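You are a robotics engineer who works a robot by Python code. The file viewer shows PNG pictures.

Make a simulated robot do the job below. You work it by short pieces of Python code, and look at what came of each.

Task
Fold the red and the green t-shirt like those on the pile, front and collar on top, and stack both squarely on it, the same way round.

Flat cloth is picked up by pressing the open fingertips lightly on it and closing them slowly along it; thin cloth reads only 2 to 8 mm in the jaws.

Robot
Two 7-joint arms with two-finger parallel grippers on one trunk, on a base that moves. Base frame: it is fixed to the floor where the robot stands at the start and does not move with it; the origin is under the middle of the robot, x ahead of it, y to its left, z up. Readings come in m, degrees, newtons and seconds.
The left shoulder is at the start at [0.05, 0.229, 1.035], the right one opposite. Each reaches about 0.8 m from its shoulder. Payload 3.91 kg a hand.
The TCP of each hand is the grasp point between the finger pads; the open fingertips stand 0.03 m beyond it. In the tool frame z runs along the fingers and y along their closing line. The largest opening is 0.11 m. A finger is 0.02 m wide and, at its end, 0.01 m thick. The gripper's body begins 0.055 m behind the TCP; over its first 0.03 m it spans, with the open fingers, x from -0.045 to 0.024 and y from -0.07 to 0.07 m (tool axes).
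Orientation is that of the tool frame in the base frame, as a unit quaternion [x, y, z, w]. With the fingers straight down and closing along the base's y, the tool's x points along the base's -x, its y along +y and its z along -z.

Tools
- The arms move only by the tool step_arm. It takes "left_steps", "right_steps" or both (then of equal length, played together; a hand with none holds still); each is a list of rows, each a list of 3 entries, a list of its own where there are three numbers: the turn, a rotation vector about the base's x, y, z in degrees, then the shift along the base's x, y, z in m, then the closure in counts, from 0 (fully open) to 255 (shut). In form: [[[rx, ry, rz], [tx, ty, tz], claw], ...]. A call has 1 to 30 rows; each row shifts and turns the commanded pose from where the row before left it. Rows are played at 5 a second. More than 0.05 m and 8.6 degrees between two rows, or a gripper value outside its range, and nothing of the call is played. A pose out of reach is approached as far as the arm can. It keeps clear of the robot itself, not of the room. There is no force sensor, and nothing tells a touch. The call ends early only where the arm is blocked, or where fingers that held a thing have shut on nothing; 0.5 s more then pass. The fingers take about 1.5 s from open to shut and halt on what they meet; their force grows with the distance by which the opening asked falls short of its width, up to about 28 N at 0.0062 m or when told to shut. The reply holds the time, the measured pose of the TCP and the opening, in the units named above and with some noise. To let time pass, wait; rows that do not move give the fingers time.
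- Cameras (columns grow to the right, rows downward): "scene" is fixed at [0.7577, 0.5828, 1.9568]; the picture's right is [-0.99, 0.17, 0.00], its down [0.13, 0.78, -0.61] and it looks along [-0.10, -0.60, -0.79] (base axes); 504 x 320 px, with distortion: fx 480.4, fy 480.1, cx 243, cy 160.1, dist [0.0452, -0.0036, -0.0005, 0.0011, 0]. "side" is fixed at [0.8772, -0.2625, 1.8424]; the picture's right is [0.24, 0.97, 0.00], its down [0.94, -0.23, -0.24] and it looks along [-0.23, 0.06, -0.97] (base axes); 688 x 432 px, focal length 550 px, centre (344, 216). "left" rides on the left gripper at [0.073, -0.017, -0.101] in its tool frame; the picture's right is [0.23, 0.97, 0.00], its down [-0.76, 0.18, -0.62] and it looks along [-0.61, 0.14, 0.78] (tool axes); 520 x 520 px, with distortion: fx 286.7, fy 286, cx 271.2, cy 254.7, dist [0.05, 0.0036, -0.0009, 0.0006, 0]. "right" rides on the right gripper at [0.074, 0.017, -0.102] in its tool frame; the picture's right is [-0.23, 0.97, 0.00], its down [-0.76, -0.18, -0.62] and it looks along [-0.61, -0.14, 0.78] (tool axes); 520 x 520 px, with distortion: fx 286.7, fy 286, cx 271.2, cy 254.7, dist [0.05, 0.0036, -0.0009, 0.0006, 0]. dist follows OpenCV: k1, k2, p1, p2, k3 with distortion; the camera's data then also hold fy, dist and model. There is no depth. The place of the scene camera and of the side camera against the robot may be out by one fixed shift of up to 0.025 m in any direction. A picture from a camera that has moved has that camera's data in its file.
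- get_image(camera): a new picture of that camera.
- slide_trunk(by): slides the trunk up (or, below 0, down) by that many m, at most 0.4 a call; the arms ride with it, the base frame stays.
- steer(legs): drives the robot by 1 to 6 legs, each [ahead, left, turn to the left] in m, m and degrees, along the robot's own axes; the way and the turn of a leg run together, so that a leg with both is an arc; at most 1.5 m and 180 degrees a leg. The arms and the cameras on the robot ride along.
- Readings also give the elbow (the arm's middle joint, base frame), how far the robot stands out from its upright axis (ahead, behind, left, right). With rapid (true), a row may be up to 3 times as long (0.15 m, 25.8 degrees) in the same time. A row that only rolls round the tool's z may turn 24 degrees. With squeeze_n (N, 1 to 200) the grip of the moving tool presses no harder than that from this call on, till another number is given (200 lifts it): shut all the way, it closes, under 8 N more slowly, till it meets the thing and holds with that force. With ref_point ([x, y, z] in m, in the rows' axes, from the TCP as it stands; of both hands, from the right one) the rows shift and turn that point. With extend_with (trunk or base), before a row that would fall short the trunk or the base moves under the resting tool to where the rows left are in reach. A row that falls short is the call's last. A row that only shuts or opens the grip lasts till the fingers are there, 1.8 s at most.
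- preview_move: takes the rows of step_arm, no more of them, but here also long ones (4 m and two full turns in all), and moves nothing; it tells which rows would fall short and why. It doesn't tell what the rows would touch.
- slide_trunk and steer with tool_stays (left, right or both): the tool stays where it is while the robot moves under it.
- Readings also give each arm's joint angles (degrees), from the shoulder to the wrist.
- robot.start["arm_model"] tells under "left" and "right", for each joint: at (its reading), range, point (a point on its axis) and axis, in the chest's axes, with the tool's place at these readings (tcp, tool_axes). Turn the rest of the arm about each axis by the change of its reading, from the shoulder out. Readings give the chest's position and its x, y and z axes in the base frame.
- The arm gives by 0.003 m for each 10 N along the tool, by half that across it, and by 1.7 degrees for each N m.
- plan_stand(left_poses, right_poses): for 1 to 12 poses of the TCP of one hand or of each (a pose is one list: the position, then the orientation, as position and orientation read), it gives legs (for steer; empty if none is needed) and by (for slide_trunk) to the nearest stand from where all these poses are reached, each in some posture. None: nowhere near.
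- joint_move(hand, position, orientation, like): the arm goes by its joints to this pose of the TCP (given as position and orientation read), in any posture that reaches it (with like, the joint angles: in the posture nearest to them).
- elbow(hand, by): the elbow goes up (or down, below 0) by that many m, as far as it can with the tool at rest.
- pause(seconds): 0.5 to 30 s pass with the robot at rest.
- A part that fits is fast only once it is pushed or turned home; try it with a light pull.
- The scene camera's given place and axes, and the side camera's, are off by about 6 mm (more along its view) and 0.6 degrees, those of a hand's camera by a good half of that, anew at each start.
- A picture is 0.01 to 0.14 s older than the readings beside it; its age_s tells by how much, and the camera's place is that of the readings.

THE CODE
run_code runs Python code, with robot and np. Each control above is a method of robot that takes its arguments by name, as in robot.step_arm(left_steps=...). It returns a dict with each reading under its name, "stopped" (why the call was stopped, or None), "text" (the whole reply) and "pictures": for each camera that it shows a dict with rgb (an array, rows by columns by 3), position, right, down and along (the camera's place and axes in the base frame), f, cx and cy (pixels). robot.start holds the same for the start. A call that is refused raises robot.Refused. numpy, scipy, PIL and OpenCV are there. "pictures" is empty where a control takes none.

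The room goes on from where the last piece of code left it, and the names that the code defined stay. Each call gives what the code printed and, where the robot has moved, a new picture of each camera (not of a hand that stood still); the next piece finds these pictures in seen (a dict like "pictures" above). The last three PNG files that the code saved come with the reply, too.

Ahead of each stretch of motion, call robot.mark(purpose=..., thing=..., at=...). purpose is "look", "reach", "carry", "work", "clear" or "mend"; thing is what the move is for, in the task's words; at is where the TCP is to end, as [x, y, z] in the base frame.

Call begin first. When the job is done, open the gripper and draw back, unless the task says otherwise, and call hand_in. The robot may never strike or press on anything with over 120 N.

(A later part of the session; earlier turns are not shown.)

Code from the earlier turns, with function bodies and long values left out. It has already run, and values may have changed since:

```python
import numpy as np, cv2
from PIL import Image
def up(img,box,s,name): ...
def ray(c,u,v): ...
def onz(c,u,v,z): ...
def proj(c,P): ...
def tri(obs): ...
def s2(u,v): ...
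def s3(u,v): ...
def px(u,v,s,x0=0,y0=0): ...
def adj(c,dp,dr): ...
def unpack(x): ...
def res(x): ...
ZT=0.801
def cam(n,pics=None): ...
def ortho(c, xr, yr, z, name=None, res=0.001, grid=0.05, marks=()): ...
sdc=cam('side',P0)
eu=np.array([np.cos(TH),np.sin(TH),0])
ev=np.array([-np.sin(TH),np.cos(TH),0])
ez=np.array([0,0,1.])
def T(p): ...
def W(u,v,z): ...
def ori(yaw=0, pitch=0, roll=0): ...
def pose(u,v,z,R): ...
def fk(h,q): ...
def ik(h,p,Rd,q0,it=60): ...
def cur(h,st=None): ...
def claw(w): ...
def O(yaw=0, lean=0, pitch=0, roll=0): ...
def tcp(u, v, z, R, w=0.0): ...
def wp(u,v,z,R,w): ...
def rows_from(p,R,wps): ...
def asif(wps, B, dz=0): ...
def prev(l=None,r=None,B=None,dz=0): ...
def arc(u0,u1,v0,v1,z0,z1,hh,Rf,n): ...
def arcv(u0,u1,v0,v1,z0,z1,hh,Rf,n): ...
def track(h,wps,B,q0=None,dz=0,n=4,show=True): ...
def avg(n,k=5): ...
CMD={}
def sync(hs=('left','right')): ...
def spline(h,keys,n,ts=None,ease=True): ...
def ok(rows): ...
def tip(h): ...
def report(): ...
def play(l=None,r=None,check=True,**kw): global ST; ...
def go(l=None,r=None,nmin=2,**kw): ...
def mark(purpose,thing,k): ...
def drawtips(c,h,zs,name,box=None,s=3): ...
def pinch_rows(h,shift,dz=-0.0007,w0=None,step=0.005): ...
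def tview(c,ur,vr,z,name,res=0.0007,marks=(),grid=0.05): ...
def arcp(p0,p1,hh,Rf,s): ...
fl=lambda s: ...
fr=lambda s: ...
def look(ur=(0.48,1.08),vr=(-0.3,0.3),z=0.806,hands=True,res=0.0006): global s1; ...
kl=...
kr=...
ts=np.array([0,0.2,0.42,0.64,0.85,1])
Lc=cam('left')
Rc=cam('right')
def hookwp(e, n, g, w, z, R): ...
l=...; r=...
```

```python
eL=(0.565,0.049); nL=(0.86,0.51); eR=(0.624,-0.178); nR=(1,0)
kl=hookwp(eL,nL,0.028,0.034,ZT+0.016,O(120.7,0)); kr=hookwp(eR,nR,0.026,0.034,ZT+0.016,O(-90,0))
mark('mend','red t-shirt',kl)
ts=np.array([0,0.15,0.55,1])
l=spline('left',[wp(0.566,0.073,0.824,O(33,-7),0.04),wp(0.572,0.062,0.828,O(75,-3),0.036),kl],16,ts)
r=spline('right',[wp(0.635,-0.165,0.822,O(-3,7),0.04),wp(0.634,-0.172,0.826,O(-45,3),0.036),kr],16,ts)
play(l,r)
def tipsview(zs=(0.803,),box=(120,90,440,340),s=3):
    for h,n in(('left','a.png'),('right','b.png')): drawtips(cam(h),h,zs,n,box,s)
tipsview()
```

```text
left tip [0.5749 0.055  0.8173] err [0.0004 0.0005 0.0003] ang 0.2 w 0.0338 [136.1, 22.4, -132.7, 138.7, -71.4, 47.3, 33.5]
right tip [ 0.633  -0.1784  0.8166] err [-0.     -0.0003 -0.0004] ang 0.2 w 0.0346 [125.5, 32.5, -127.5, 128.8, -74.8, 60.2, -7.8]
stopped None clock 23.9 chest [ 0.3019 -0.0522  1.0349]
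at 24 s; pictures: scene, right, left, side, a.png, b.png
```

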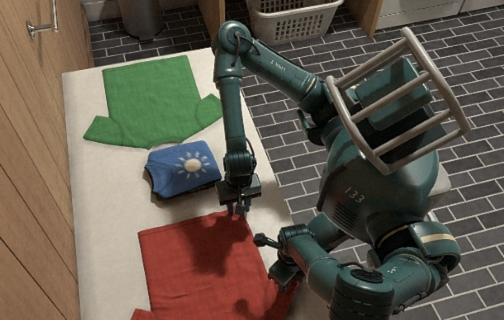

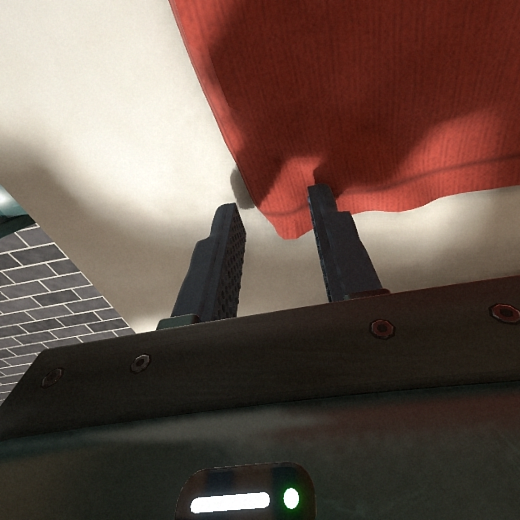

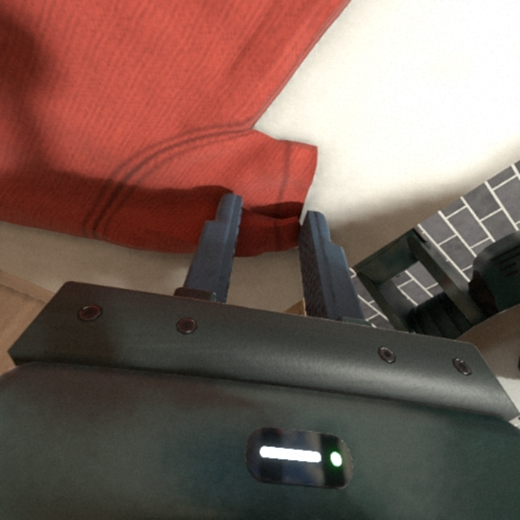

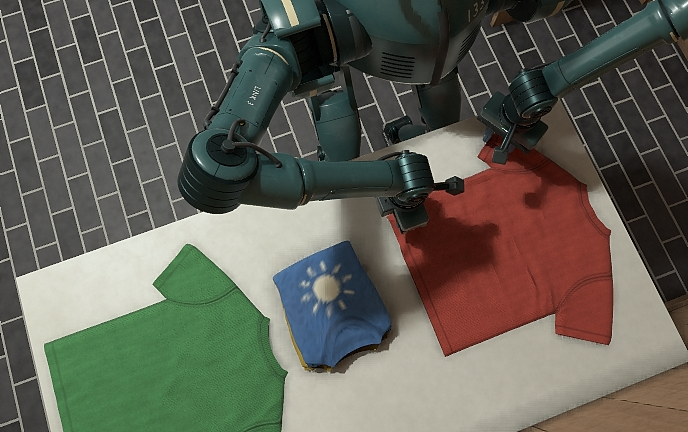

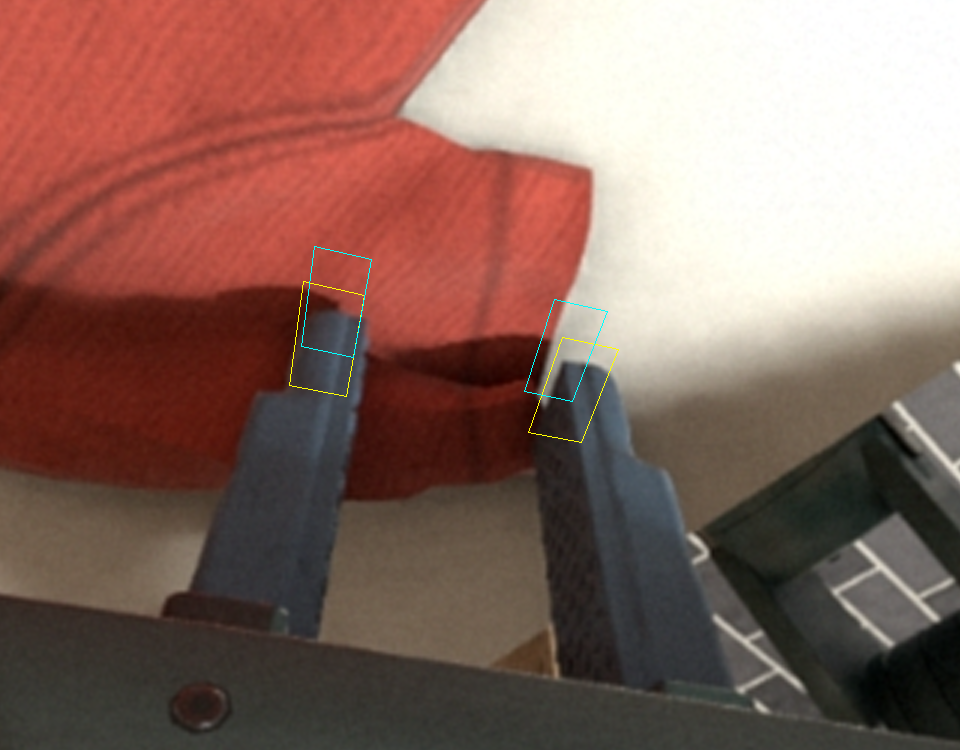

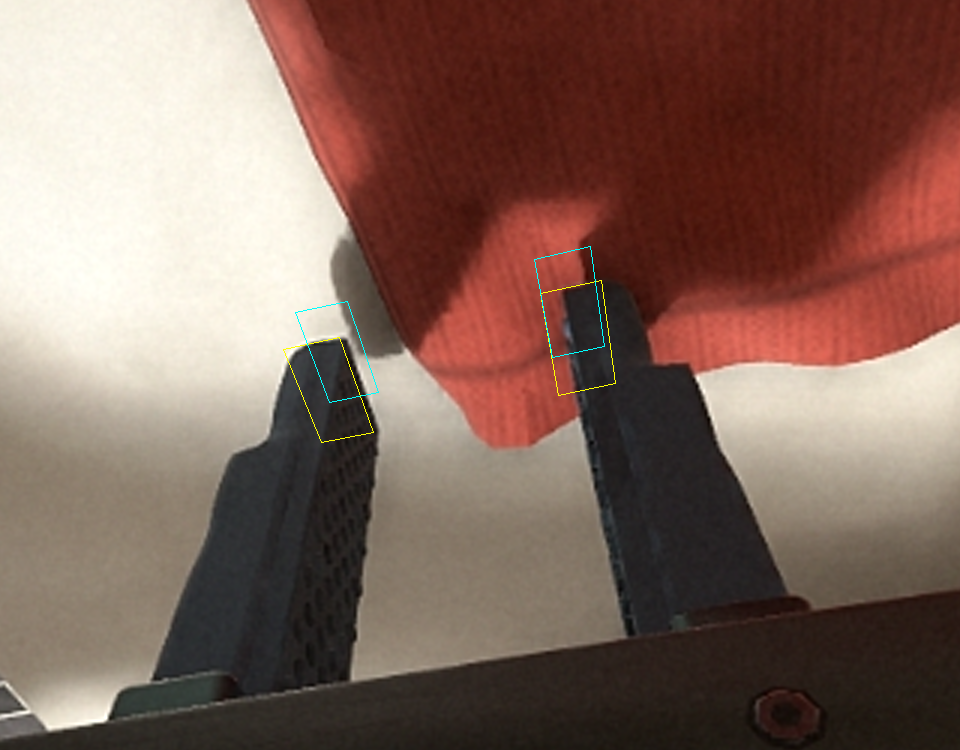

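```python
kl=wp(0.5735,0.052,ZT,O(120.7,0),0.034); kr=wp(0.634,-0.177,ZT,O(-90,0),0.034)
mark('reach','red t-shirt',kl)
l=spline('left',[kl],3)+[kl]; r=spline('right',[kr],3)+[kr]
def pinch_from(k,shift,dz=-0.0005,step=0.005):
    p,R,w=k
    ws=list(np.linspace(w,0.014,max(2,int(round((w-0.014)/step))+1))[1:])+[0,0,0]
    return [(p+min(1,(w-x)/(w-0.005))*np.array(shift)+dz*ez,R,x) for x in ws]
l+=pinch_from(kl,0.013*W(0.86,0.51,0)); r+=pinch_from(kr,0.013*eu)
play(l,r)
def handzoom(box=(150,110,400,330),s=3,name='c.png',hs=('right','left')):
    Image.fromarray(np.hstack([cv2.resize(avg(h,3)['rgb'][box[1]:box[3],box[0]:box[2]],None,fx=s,fy=s,interpolation=cv2.INTER_CUBIC) for h in hs])).save(name)
look(hands=False); handzoom()
```

```text
left tip [0.5843 0.0582 0.8034] err [-0.0004 -0.0004  0.0029] ang 0.1 w 0.0068 [129.8, 25.5, -131.3, 137.0, -77.1, 51.0, 34.5]
right tip [ 0.6464 -0.1773  0.8039] err [-0.0006 -0.0004  0.0034] ang 0.2 w 0.005 [123.0, 31.8, -128.4, 125.9, -76.6, 59.0, -9.2]
stopped None clock 26.2 chest [ 0.3009 -0.0524  1.035 ]
at 26 s; pictures: scene, right, left, side, a.png, c.png
```

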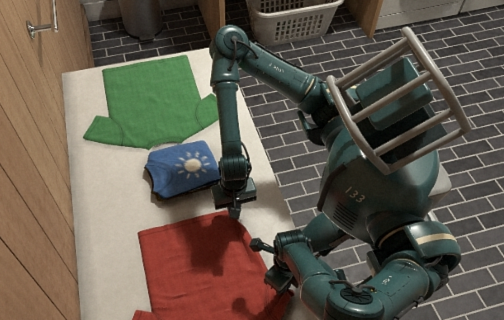

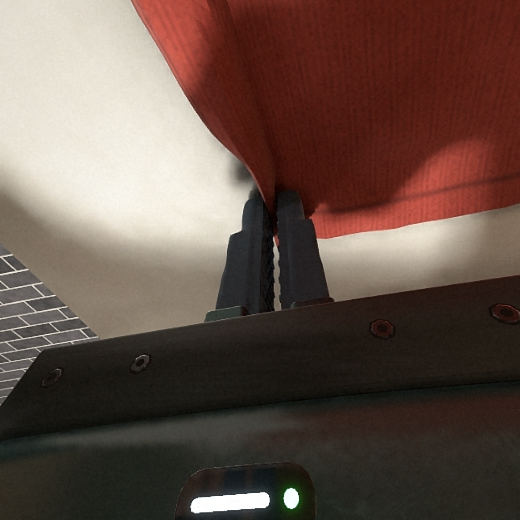

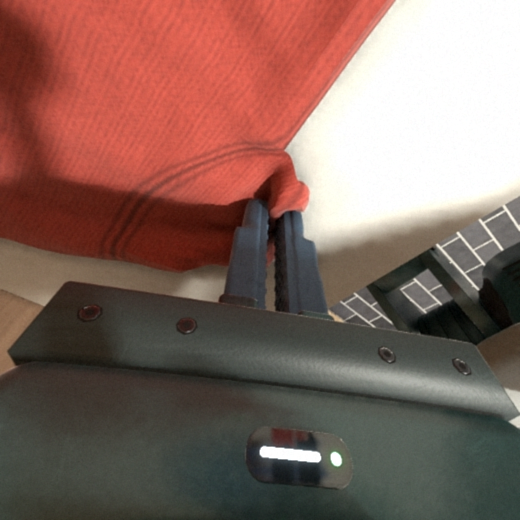

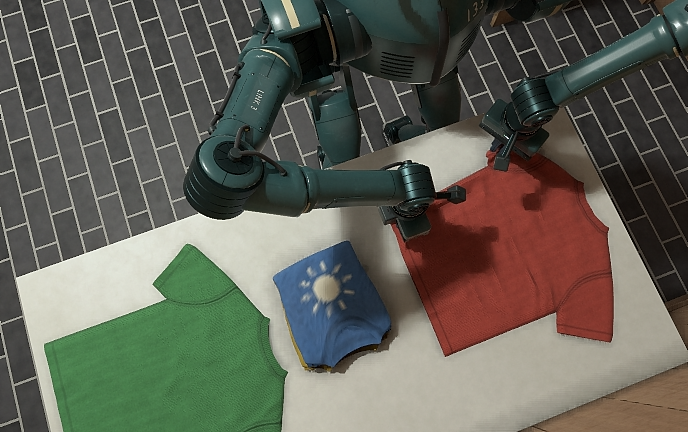

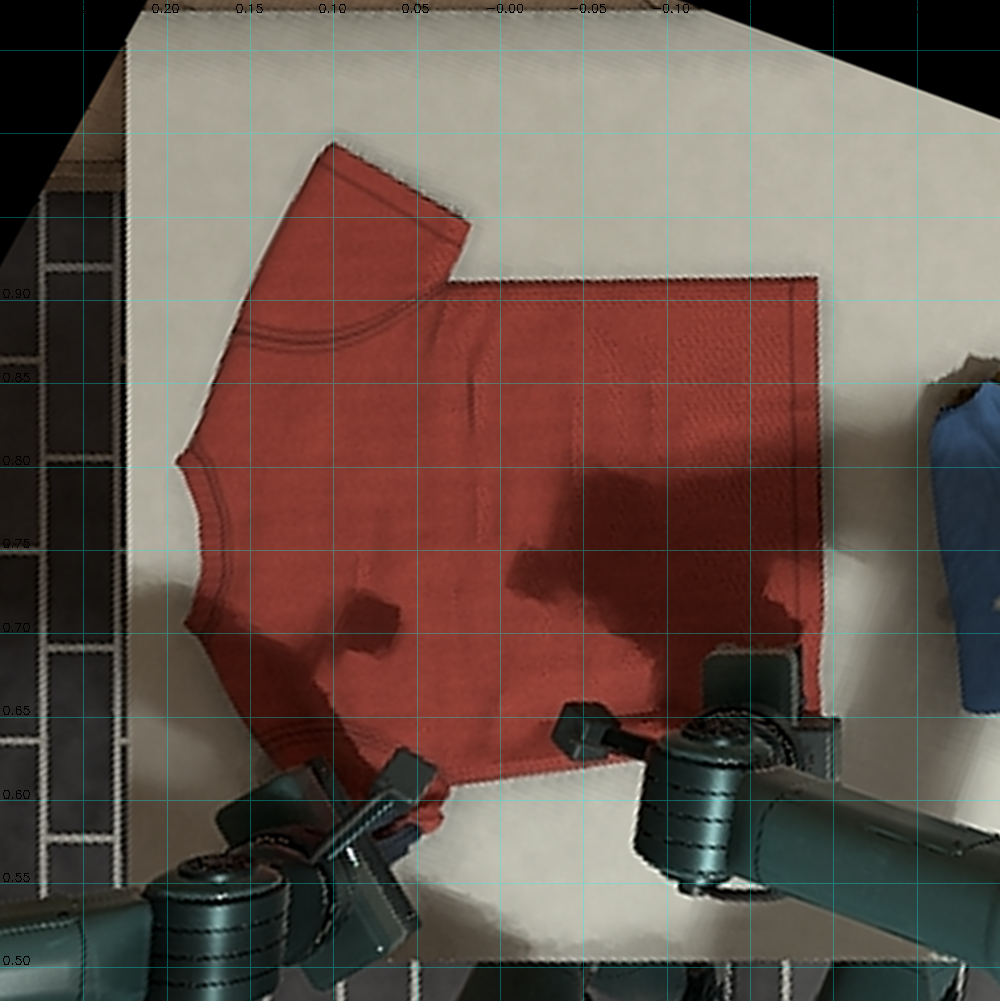

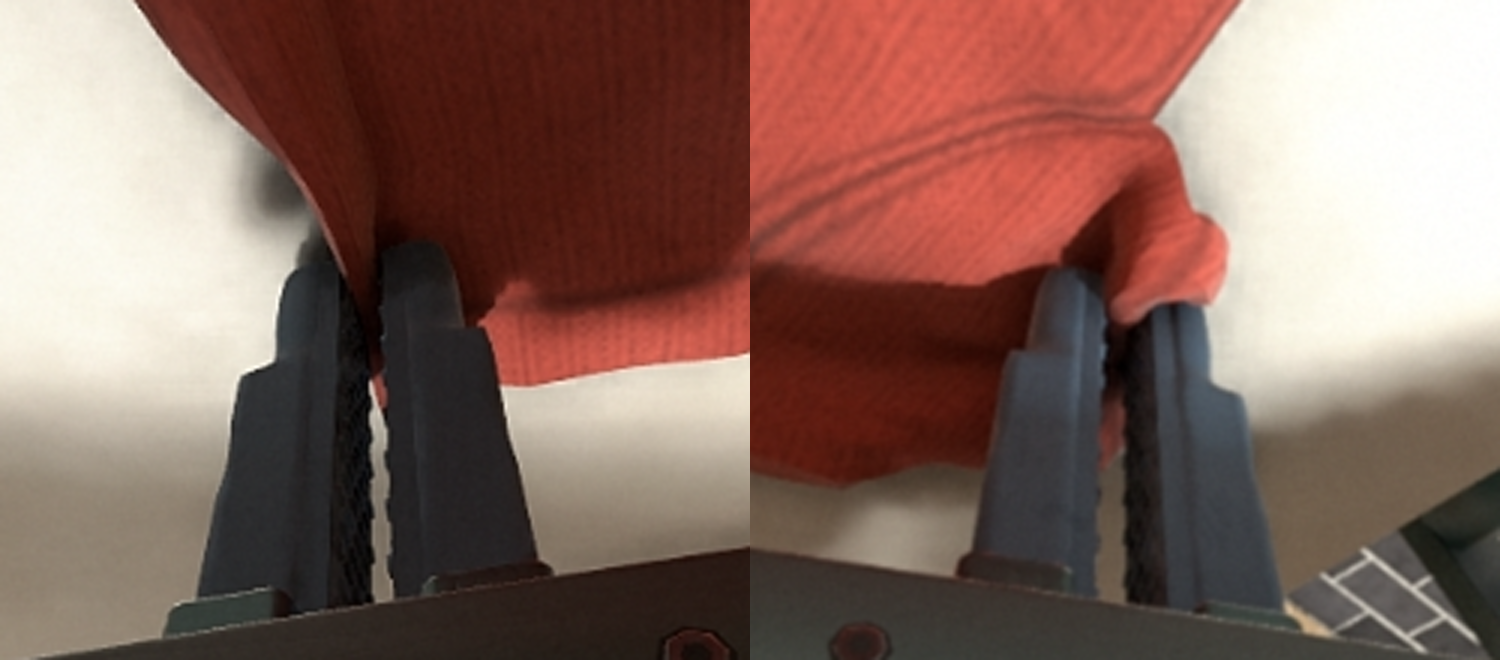

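```python
fl=lambda s:arcp((0.5843,0.058,0.803),(0.752,0.058,0.822),0.066,lambda s:O(120.7-61*s,0,-20*s),s)
fr=lambda s:arcp((0.6464,-0.177,0.803),(0.706,-0.176,0.814),0.021,lambda s:O(-90,0,-25*s),s)
N=14
mark('work','red t-shirt',fl(1))
play([fl(i/N) for i in range(1,N+1)],[fr(i/N) for i in range(1,N+1)])
look()
```

```text
left tip [0.7531 0.0591 0.8256] err [0.0009 0.0011 0.0002] ang 0.4 w 0.0047 [106.6, 22.4, -116.1, 81.2, -55.5, 86.2, -70.5]
right tip [ 0.706  -0.1757  0.8159] err [-0.0001  0.0005 -0.0006] ang 0.4 w 0.0043 [109.5, 25.0, -121.5, 90.0, -50.6, 83.2, -39.0]
stopped None clock 29.5 chest [ 0.3018 -0.0522  1.035 ]
at 30 s; pictures: scene, right, left, side, a.png, b.png
```

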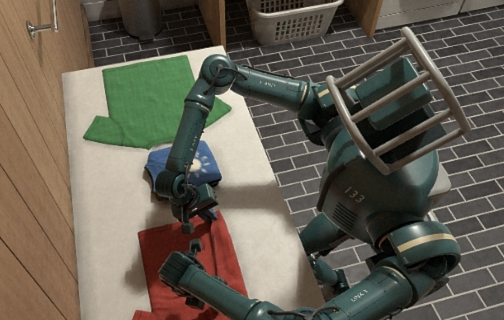

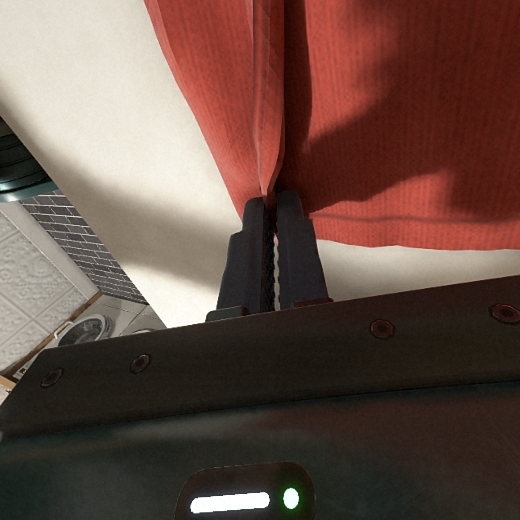

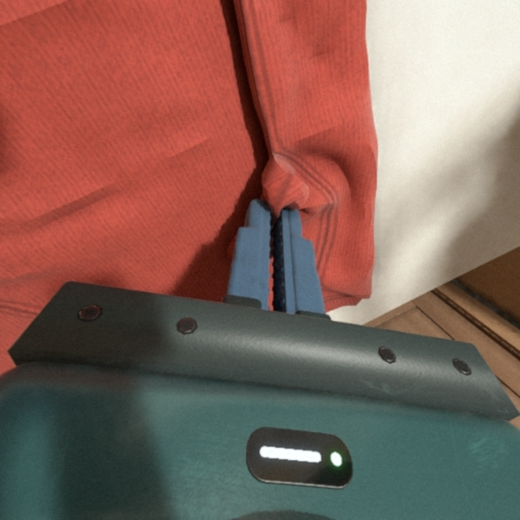

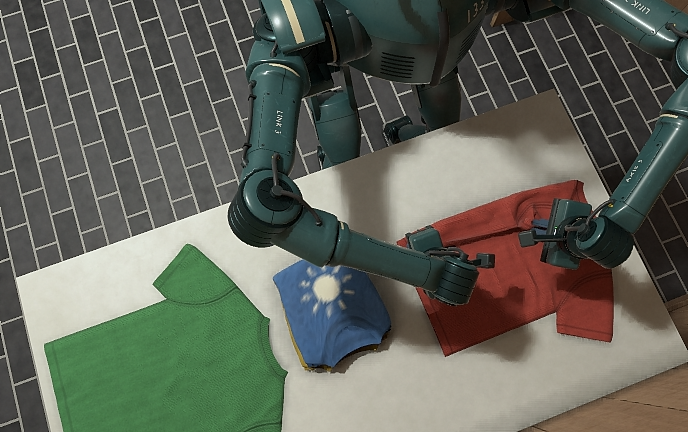

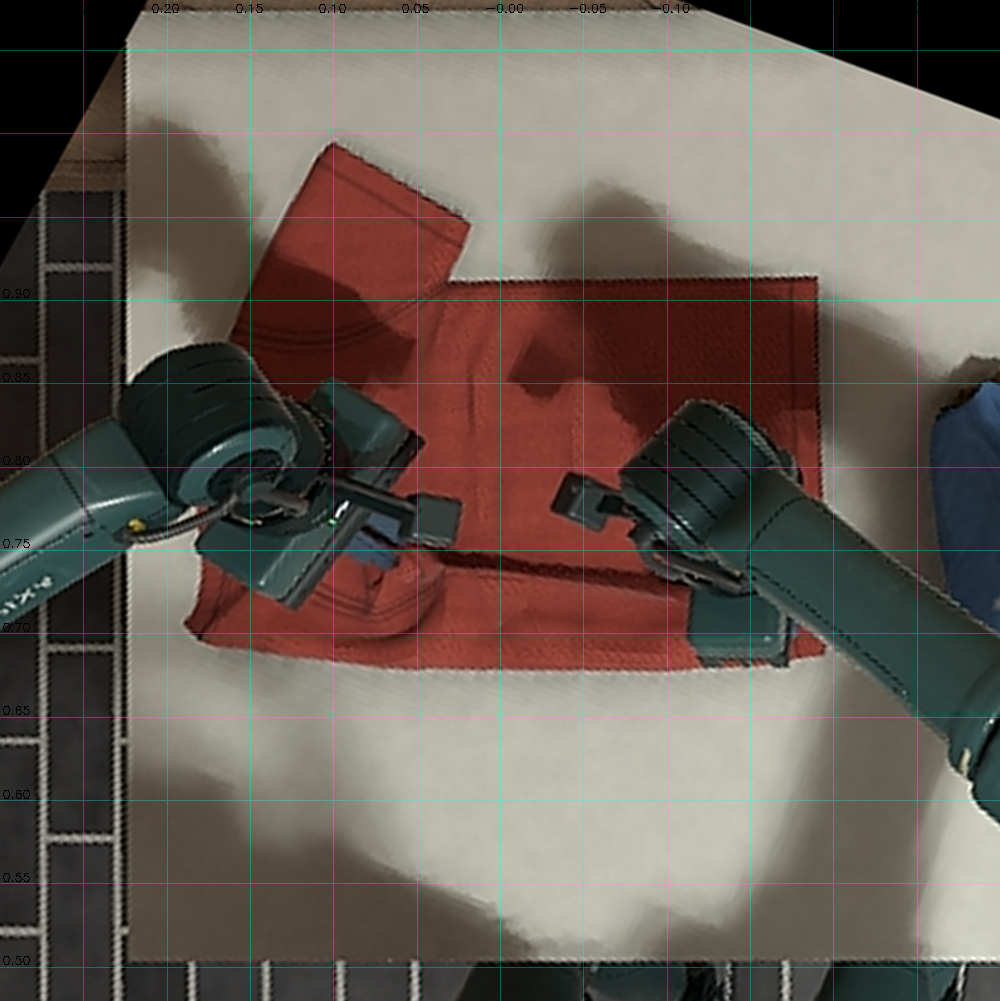

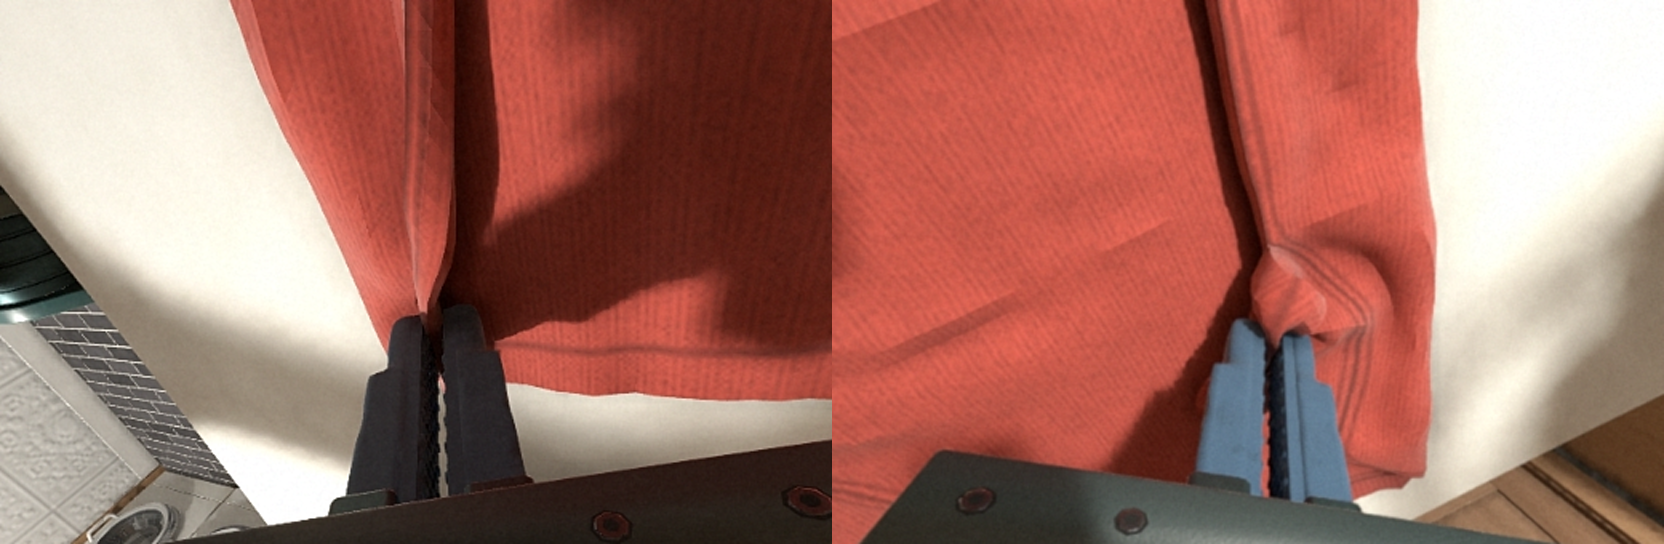

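```python
Rl=CMD['left'][1];Rr_=CMD['right'][1]
l=[wp(0.752,0.058,0.819,Rl,0.014),wp(0.754,0.057,0.816,Rl,0.026),wp(0.757,0.055,0.814,Rl,0.034),wp(0.757,0.055,0.814,Rl,0.034)]
r=[wp(0.706,-0.176,0.812,Rr_,0.014),wp(0.708,-0.176,0.810,Rr_,0.026),wp(0.711,-0.176,0.809,Rr_,0.034),wp(0.711,-0.176,0.809,Rr_,0.034)]
for i in range(1,5):
    k=i/4
    l.append(wp(0.757+0.055*k,0.055-0.02*k,0.814+0.004*k,O(59.7,0,-20+12*k),0.034)); r.append(wp(0.711+0.05*k,-0.176,0.809+0.006*k,O(-90,0,-25+15*k),0.034))
for i in range(1,4):
    k=i/3
    l.append(wp(0.812+0.08*k,0.035+0.005*k,0.818+0.035*k**0.8,O(59.7,0,-8+8*k),0.034)); r.append(wp(0.761+0.09*k,-0.176-0.02*k,0.815+0.038*k**0.8,O(-90,0,-10+10*k),0.034))
mark('clear','red t-shirt',l[-1])
play(l,r); look()
```

```text
left tip [0.8924 0.0408 0.8539] err [0.0005 0.001  0.0009] ang 0.4 w 0.0346 [105.1, 11.0, -113.9, 55.2, -65.4, 82.2, -80.9]
right tip [ 0.8508 -0.1965  0.8522] err [-0.0002 -0.0005 -0.0008] ang 0.2 w 0.0338 [112.7, 22.3, -121.2, 75.0, -63.4, 75.8, -46.6]
stopped None clock 32.3 chest [ 0.3018 -0.0525  1.0344]
at 32 s; pictures: scene, right, left, side, a.png, b.png
```

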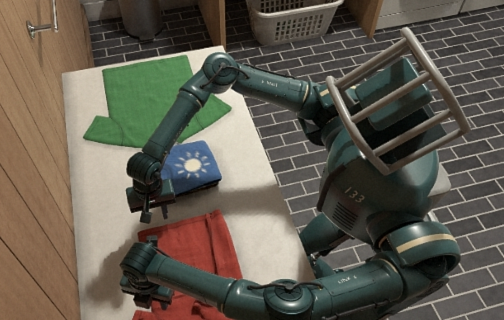

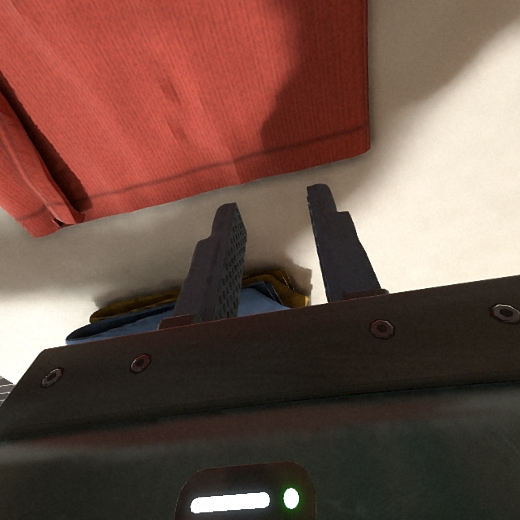

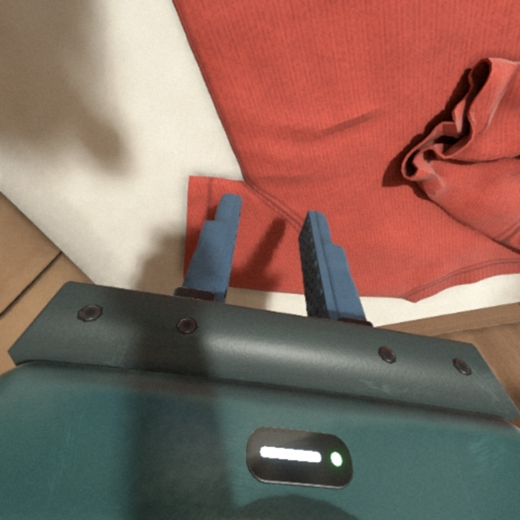

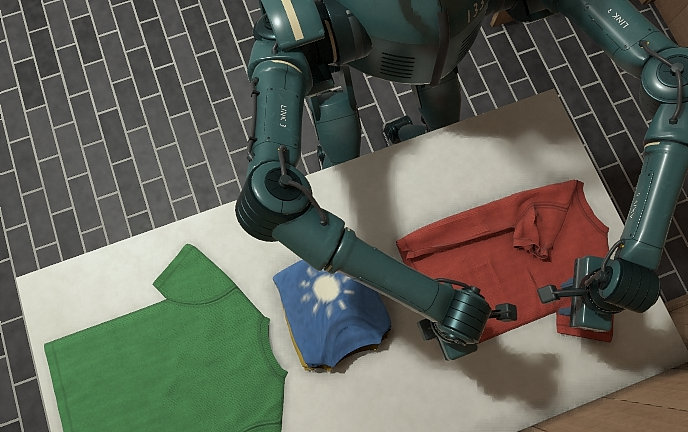

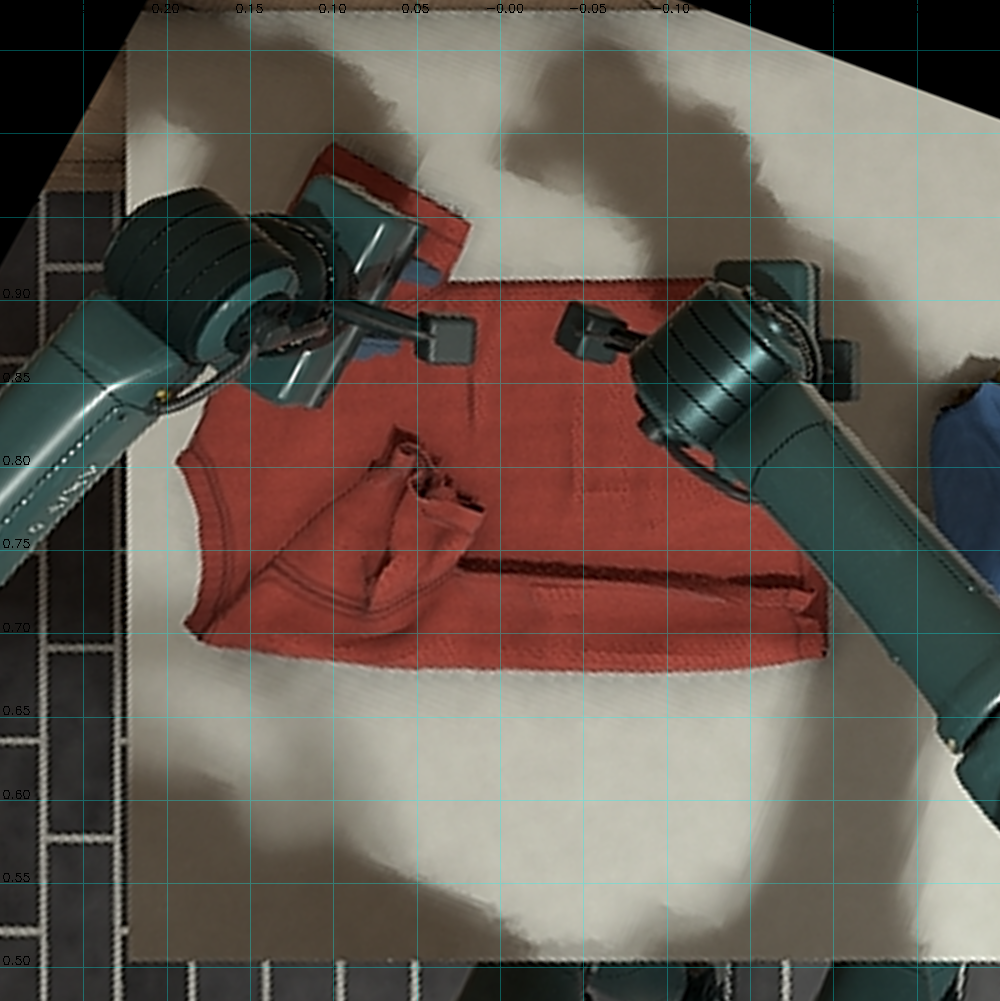

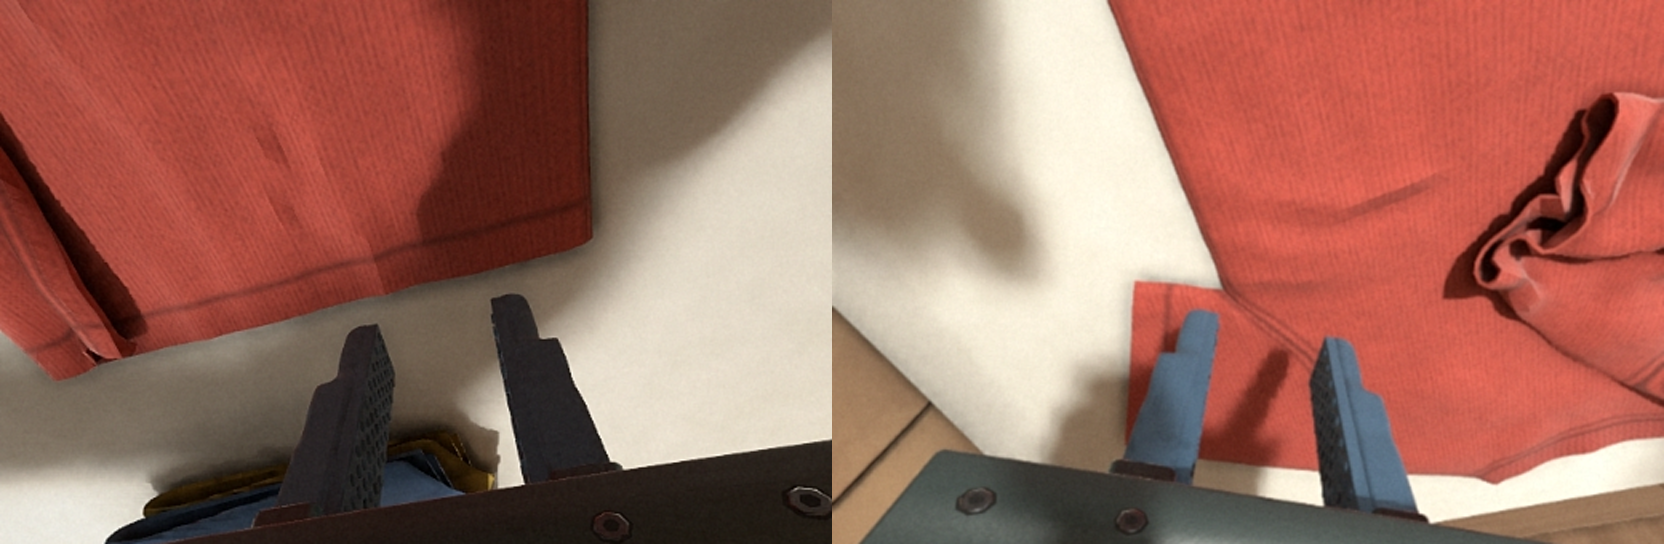

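```python
Lc=avg('left',4); s1=avg('side',5); s2c=avg('scene',4)
up(Lc['rgb'],(360,30,520,270),5,'a.png'); up(s1['rgb'],(490,170,610,280),9,'b.png'); up(s2c['rgb'],(150,195,270,320),8,'c.png')
```

```text
at 32 s; pictures: a.png, b.png, c.png
```

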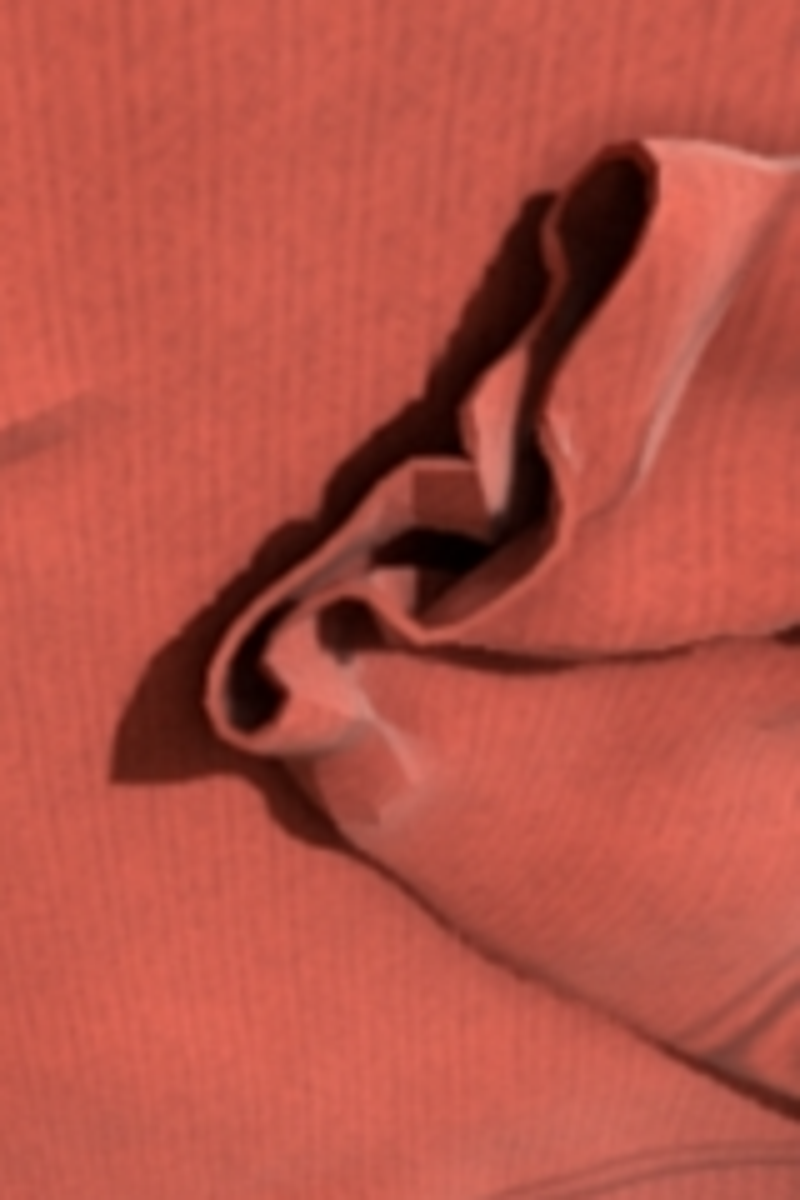

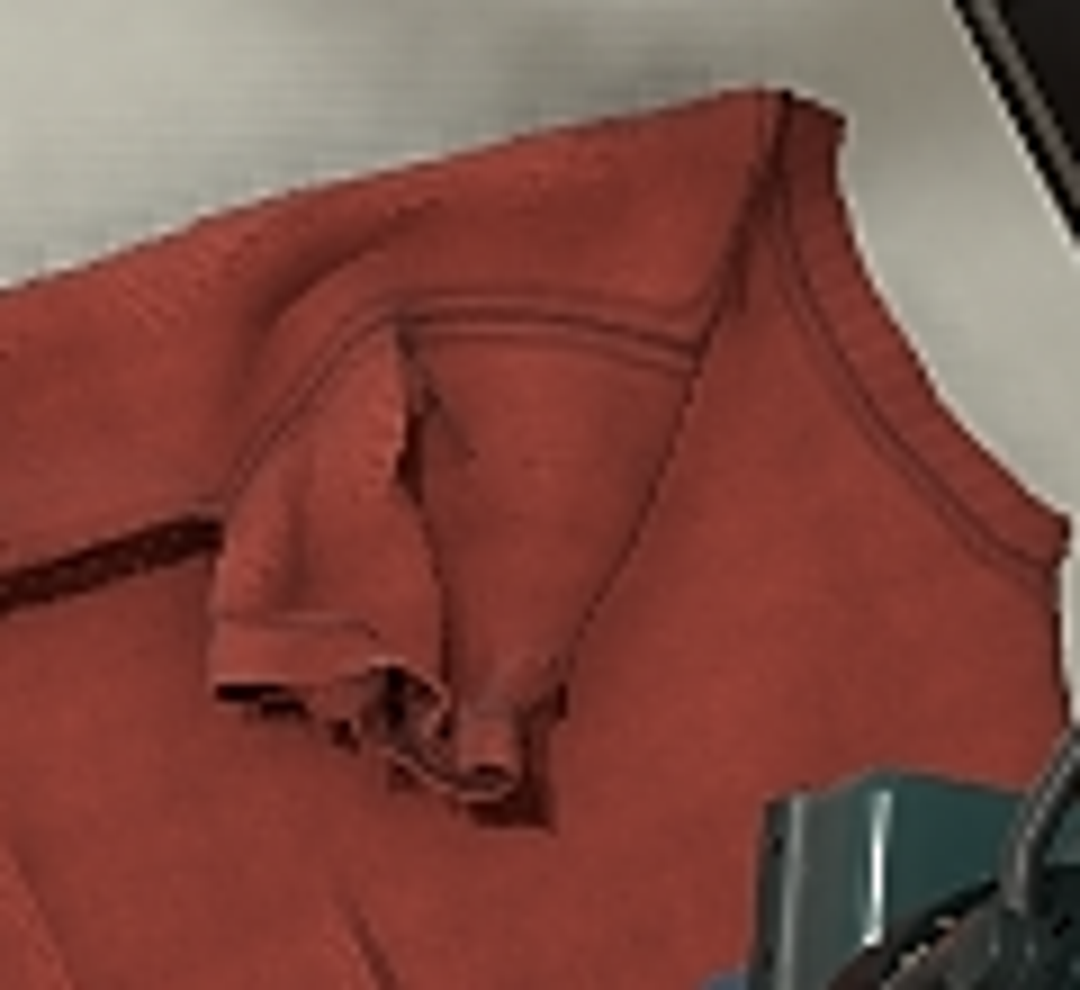

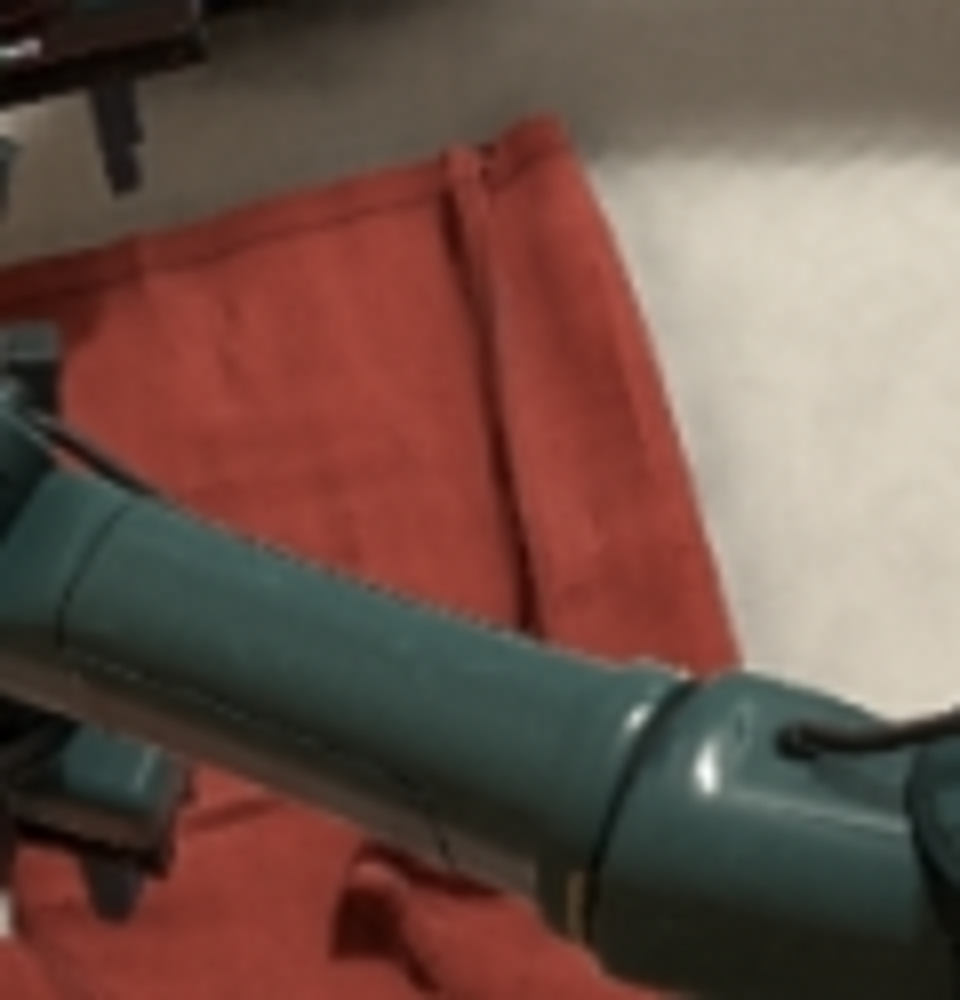

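```python
Rs=O(-20,0); d=np.array([0.34,0.94])
k1=wp(0.774,0.047,0.842,Rs,0.043); k2=wp(0.774,0.047,0.8035,Rs,0.043)
for n in range(10,25):
    l=spline('left',[k1],n)
    if ok(rows_from(*CMD['left'][:2],l)): break
l+=[wp(0.774,0.047,z,Rs,0.043) for z in(0.825,0.812,0.8045,0.8035)]
for w in(0.049,0.055,0.061,0.067,0.073,0.073):
    c=np.array([0.774,0.047])+d*(w-0.043)*0.42; l.append(wp(*c,0.8035,Rs,w))
l+=[wp(*c,0.815,Rs,0.073),wp(c[0]+0.01,c[1],0.835,O(-14,0),0.073),wp(c[0]+0.03,c[1],0.853,O(-6,0),0.06)]
mark('mend','red t-shirt',k2)
play(l,None); look()
```

```text
left tip [0.8093 0.0593 0.854 ] err [0.001  0.0004 0.001 ] ang 0.4 w 0.0598 [109.1, 25.6, -110.8, 86.0, -71.8, 79.7, -130.6]
right tip [ 0.8509 -0.1966  0.8522] err [-0.0001 -0.0005 -0.0008] ang 0.2 w 0.0338 [112.7, 22.3, -121.3, 75.1, -63.4, 75.7, -46.5]
stopped None clock 38.1 chest [ 0.3018 -0.0525  1.0349]
at 38 s; pictures: scene, left, side, a.png, b.png
```

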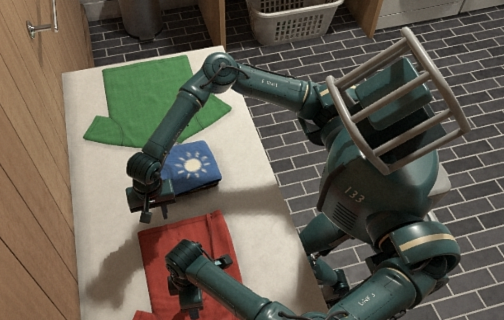

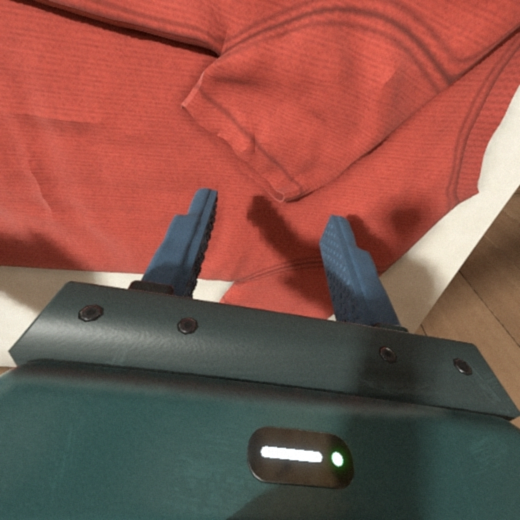

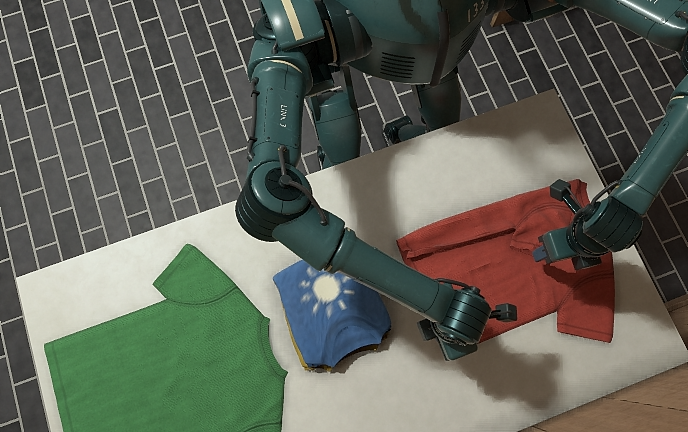

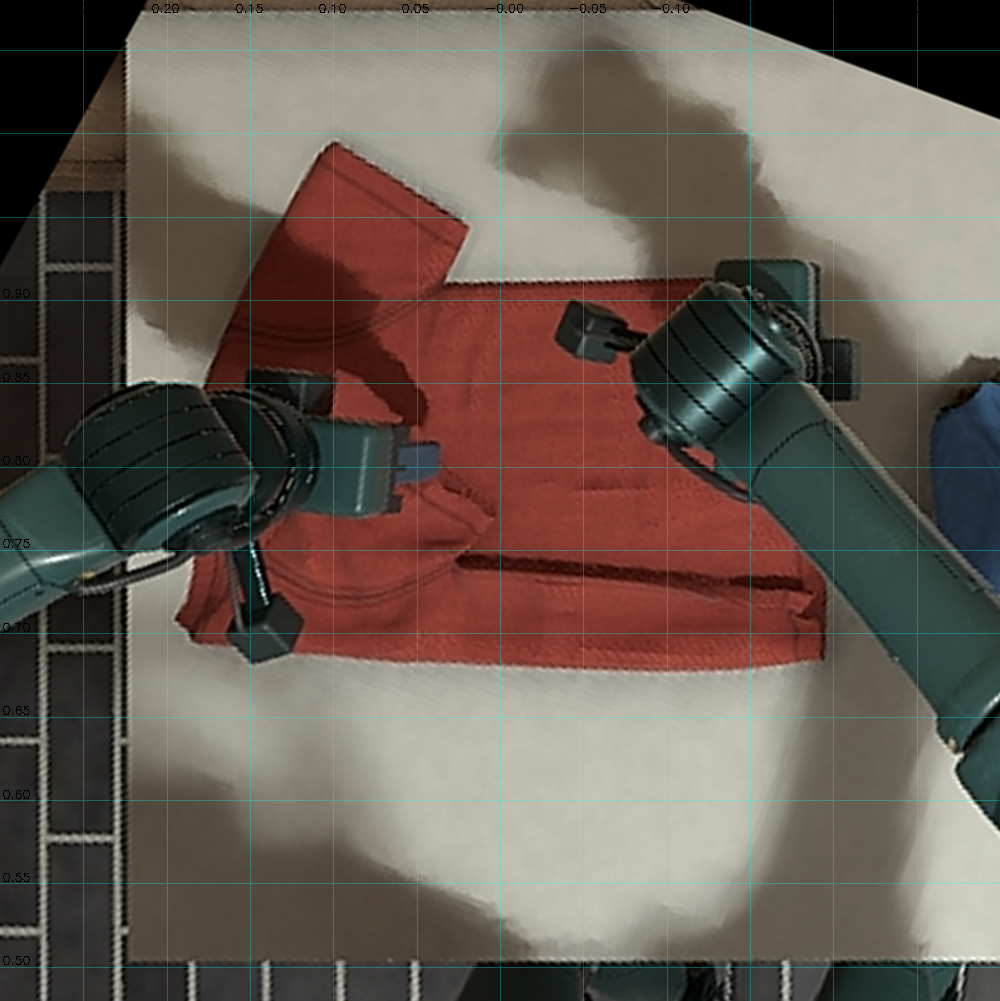

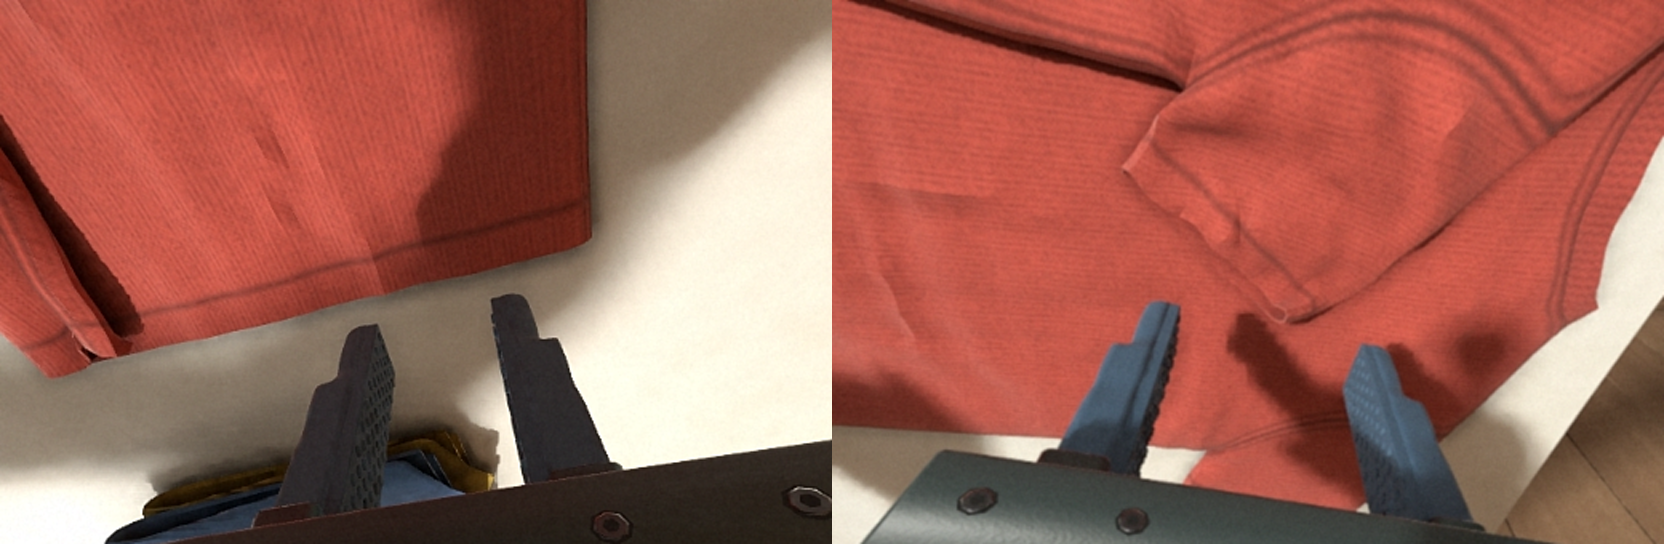

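```python
B=(0.342,-0.025,0)
eL=(0.9745,0.067); nL=(-0.86,0.51); eR=(0.913,-0.176); nR=(-1,0)
kl=hookwp(eL,nL,0.026,0.034,ZT+0.016,O(59.3,0)); kr=hookwp(eR,nR,0.024,0.034,ZT+0.016,O(-90,0))
kl0=hookwp(eL,nL,0.026,0.034,ZT,O(59.3,0))
t=prev([wp(0.9,0.08,0.85,O(30,0),0.04),kl,kl0,wp(0.84,0.07,0.88,O(90,0,10),0),wp(0.74,0.07,0.82,O(120,0,20),0)],[kr,wp(0.80,-0.176,0.815,O(-90,0,25),0)],B); print(t)
if 'every row' in t:
    mark('reach','red t-shirt',kl)
    ST=robot.steer(legs=[[0.04,0.027,0]]); print(ST['stopped'],T([*ST['robot x, y, heading'][:2],0]),ST['robot x, y, heading'][2]); sync()
    go([wp(0.92,0.078,0.848,O(35,0),0.04),kl],[kr],nmin=8); tipsview()
```

```text
REFUSED give rows for one hand, or as many for the one as for the other
at 38 s; pictures: none, as the robot has not moved
```

```python
t=prev([wp(0.9,0.08,0.85,O(30,0),0.04),kl,kl0,wp(0.84,0.07,0.88,O(90,0,10),0),wp(0.74,0.07,0.82,O(120,0,20),0)],[kr,kr,kr,kr,wp(0.80,-0.176,0.815,O(-90,0,25),0)],B); print(t)
if 'every row' in t:
    mark('reach','red t-shirt',kl)
    ST=robot.steer(legs=[[0.04,0.027,0]]); print(ST['stopped'],T([*ST['robot x, y, heading'][:2],0]),ST['robot x, y, heading'][2]); sync()
    go([wp(0.92,0.078,0.848,O(35,0),0.04),kl],[kr],nmin=8); tipsview()
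```

```text
every row is in reach
None [ 0.3396 -0.026   0.    ] 6.3
left tip [0.9665 0.0715 0.8168] err [-0.0002 -0.0002 -0.0002] ang 0.2 w 0.0342 [97.6, 4.1, -113.5, 37.6, -67.2, 82.7, -90.1]
right tip [ 0.9061 -0.1759  0.8172] err [0.     0.     0.0002] ang 0.3 w 0.0338 [107.9, 21.3, -121.7, 70.7, -65.0, 73.0, -49.1]
stopped None clock 42.0 chest [ 0.3412 -0.0258  1.0347]
at 42 s; pictures: scene, right, left, side, a.png, b.png
```

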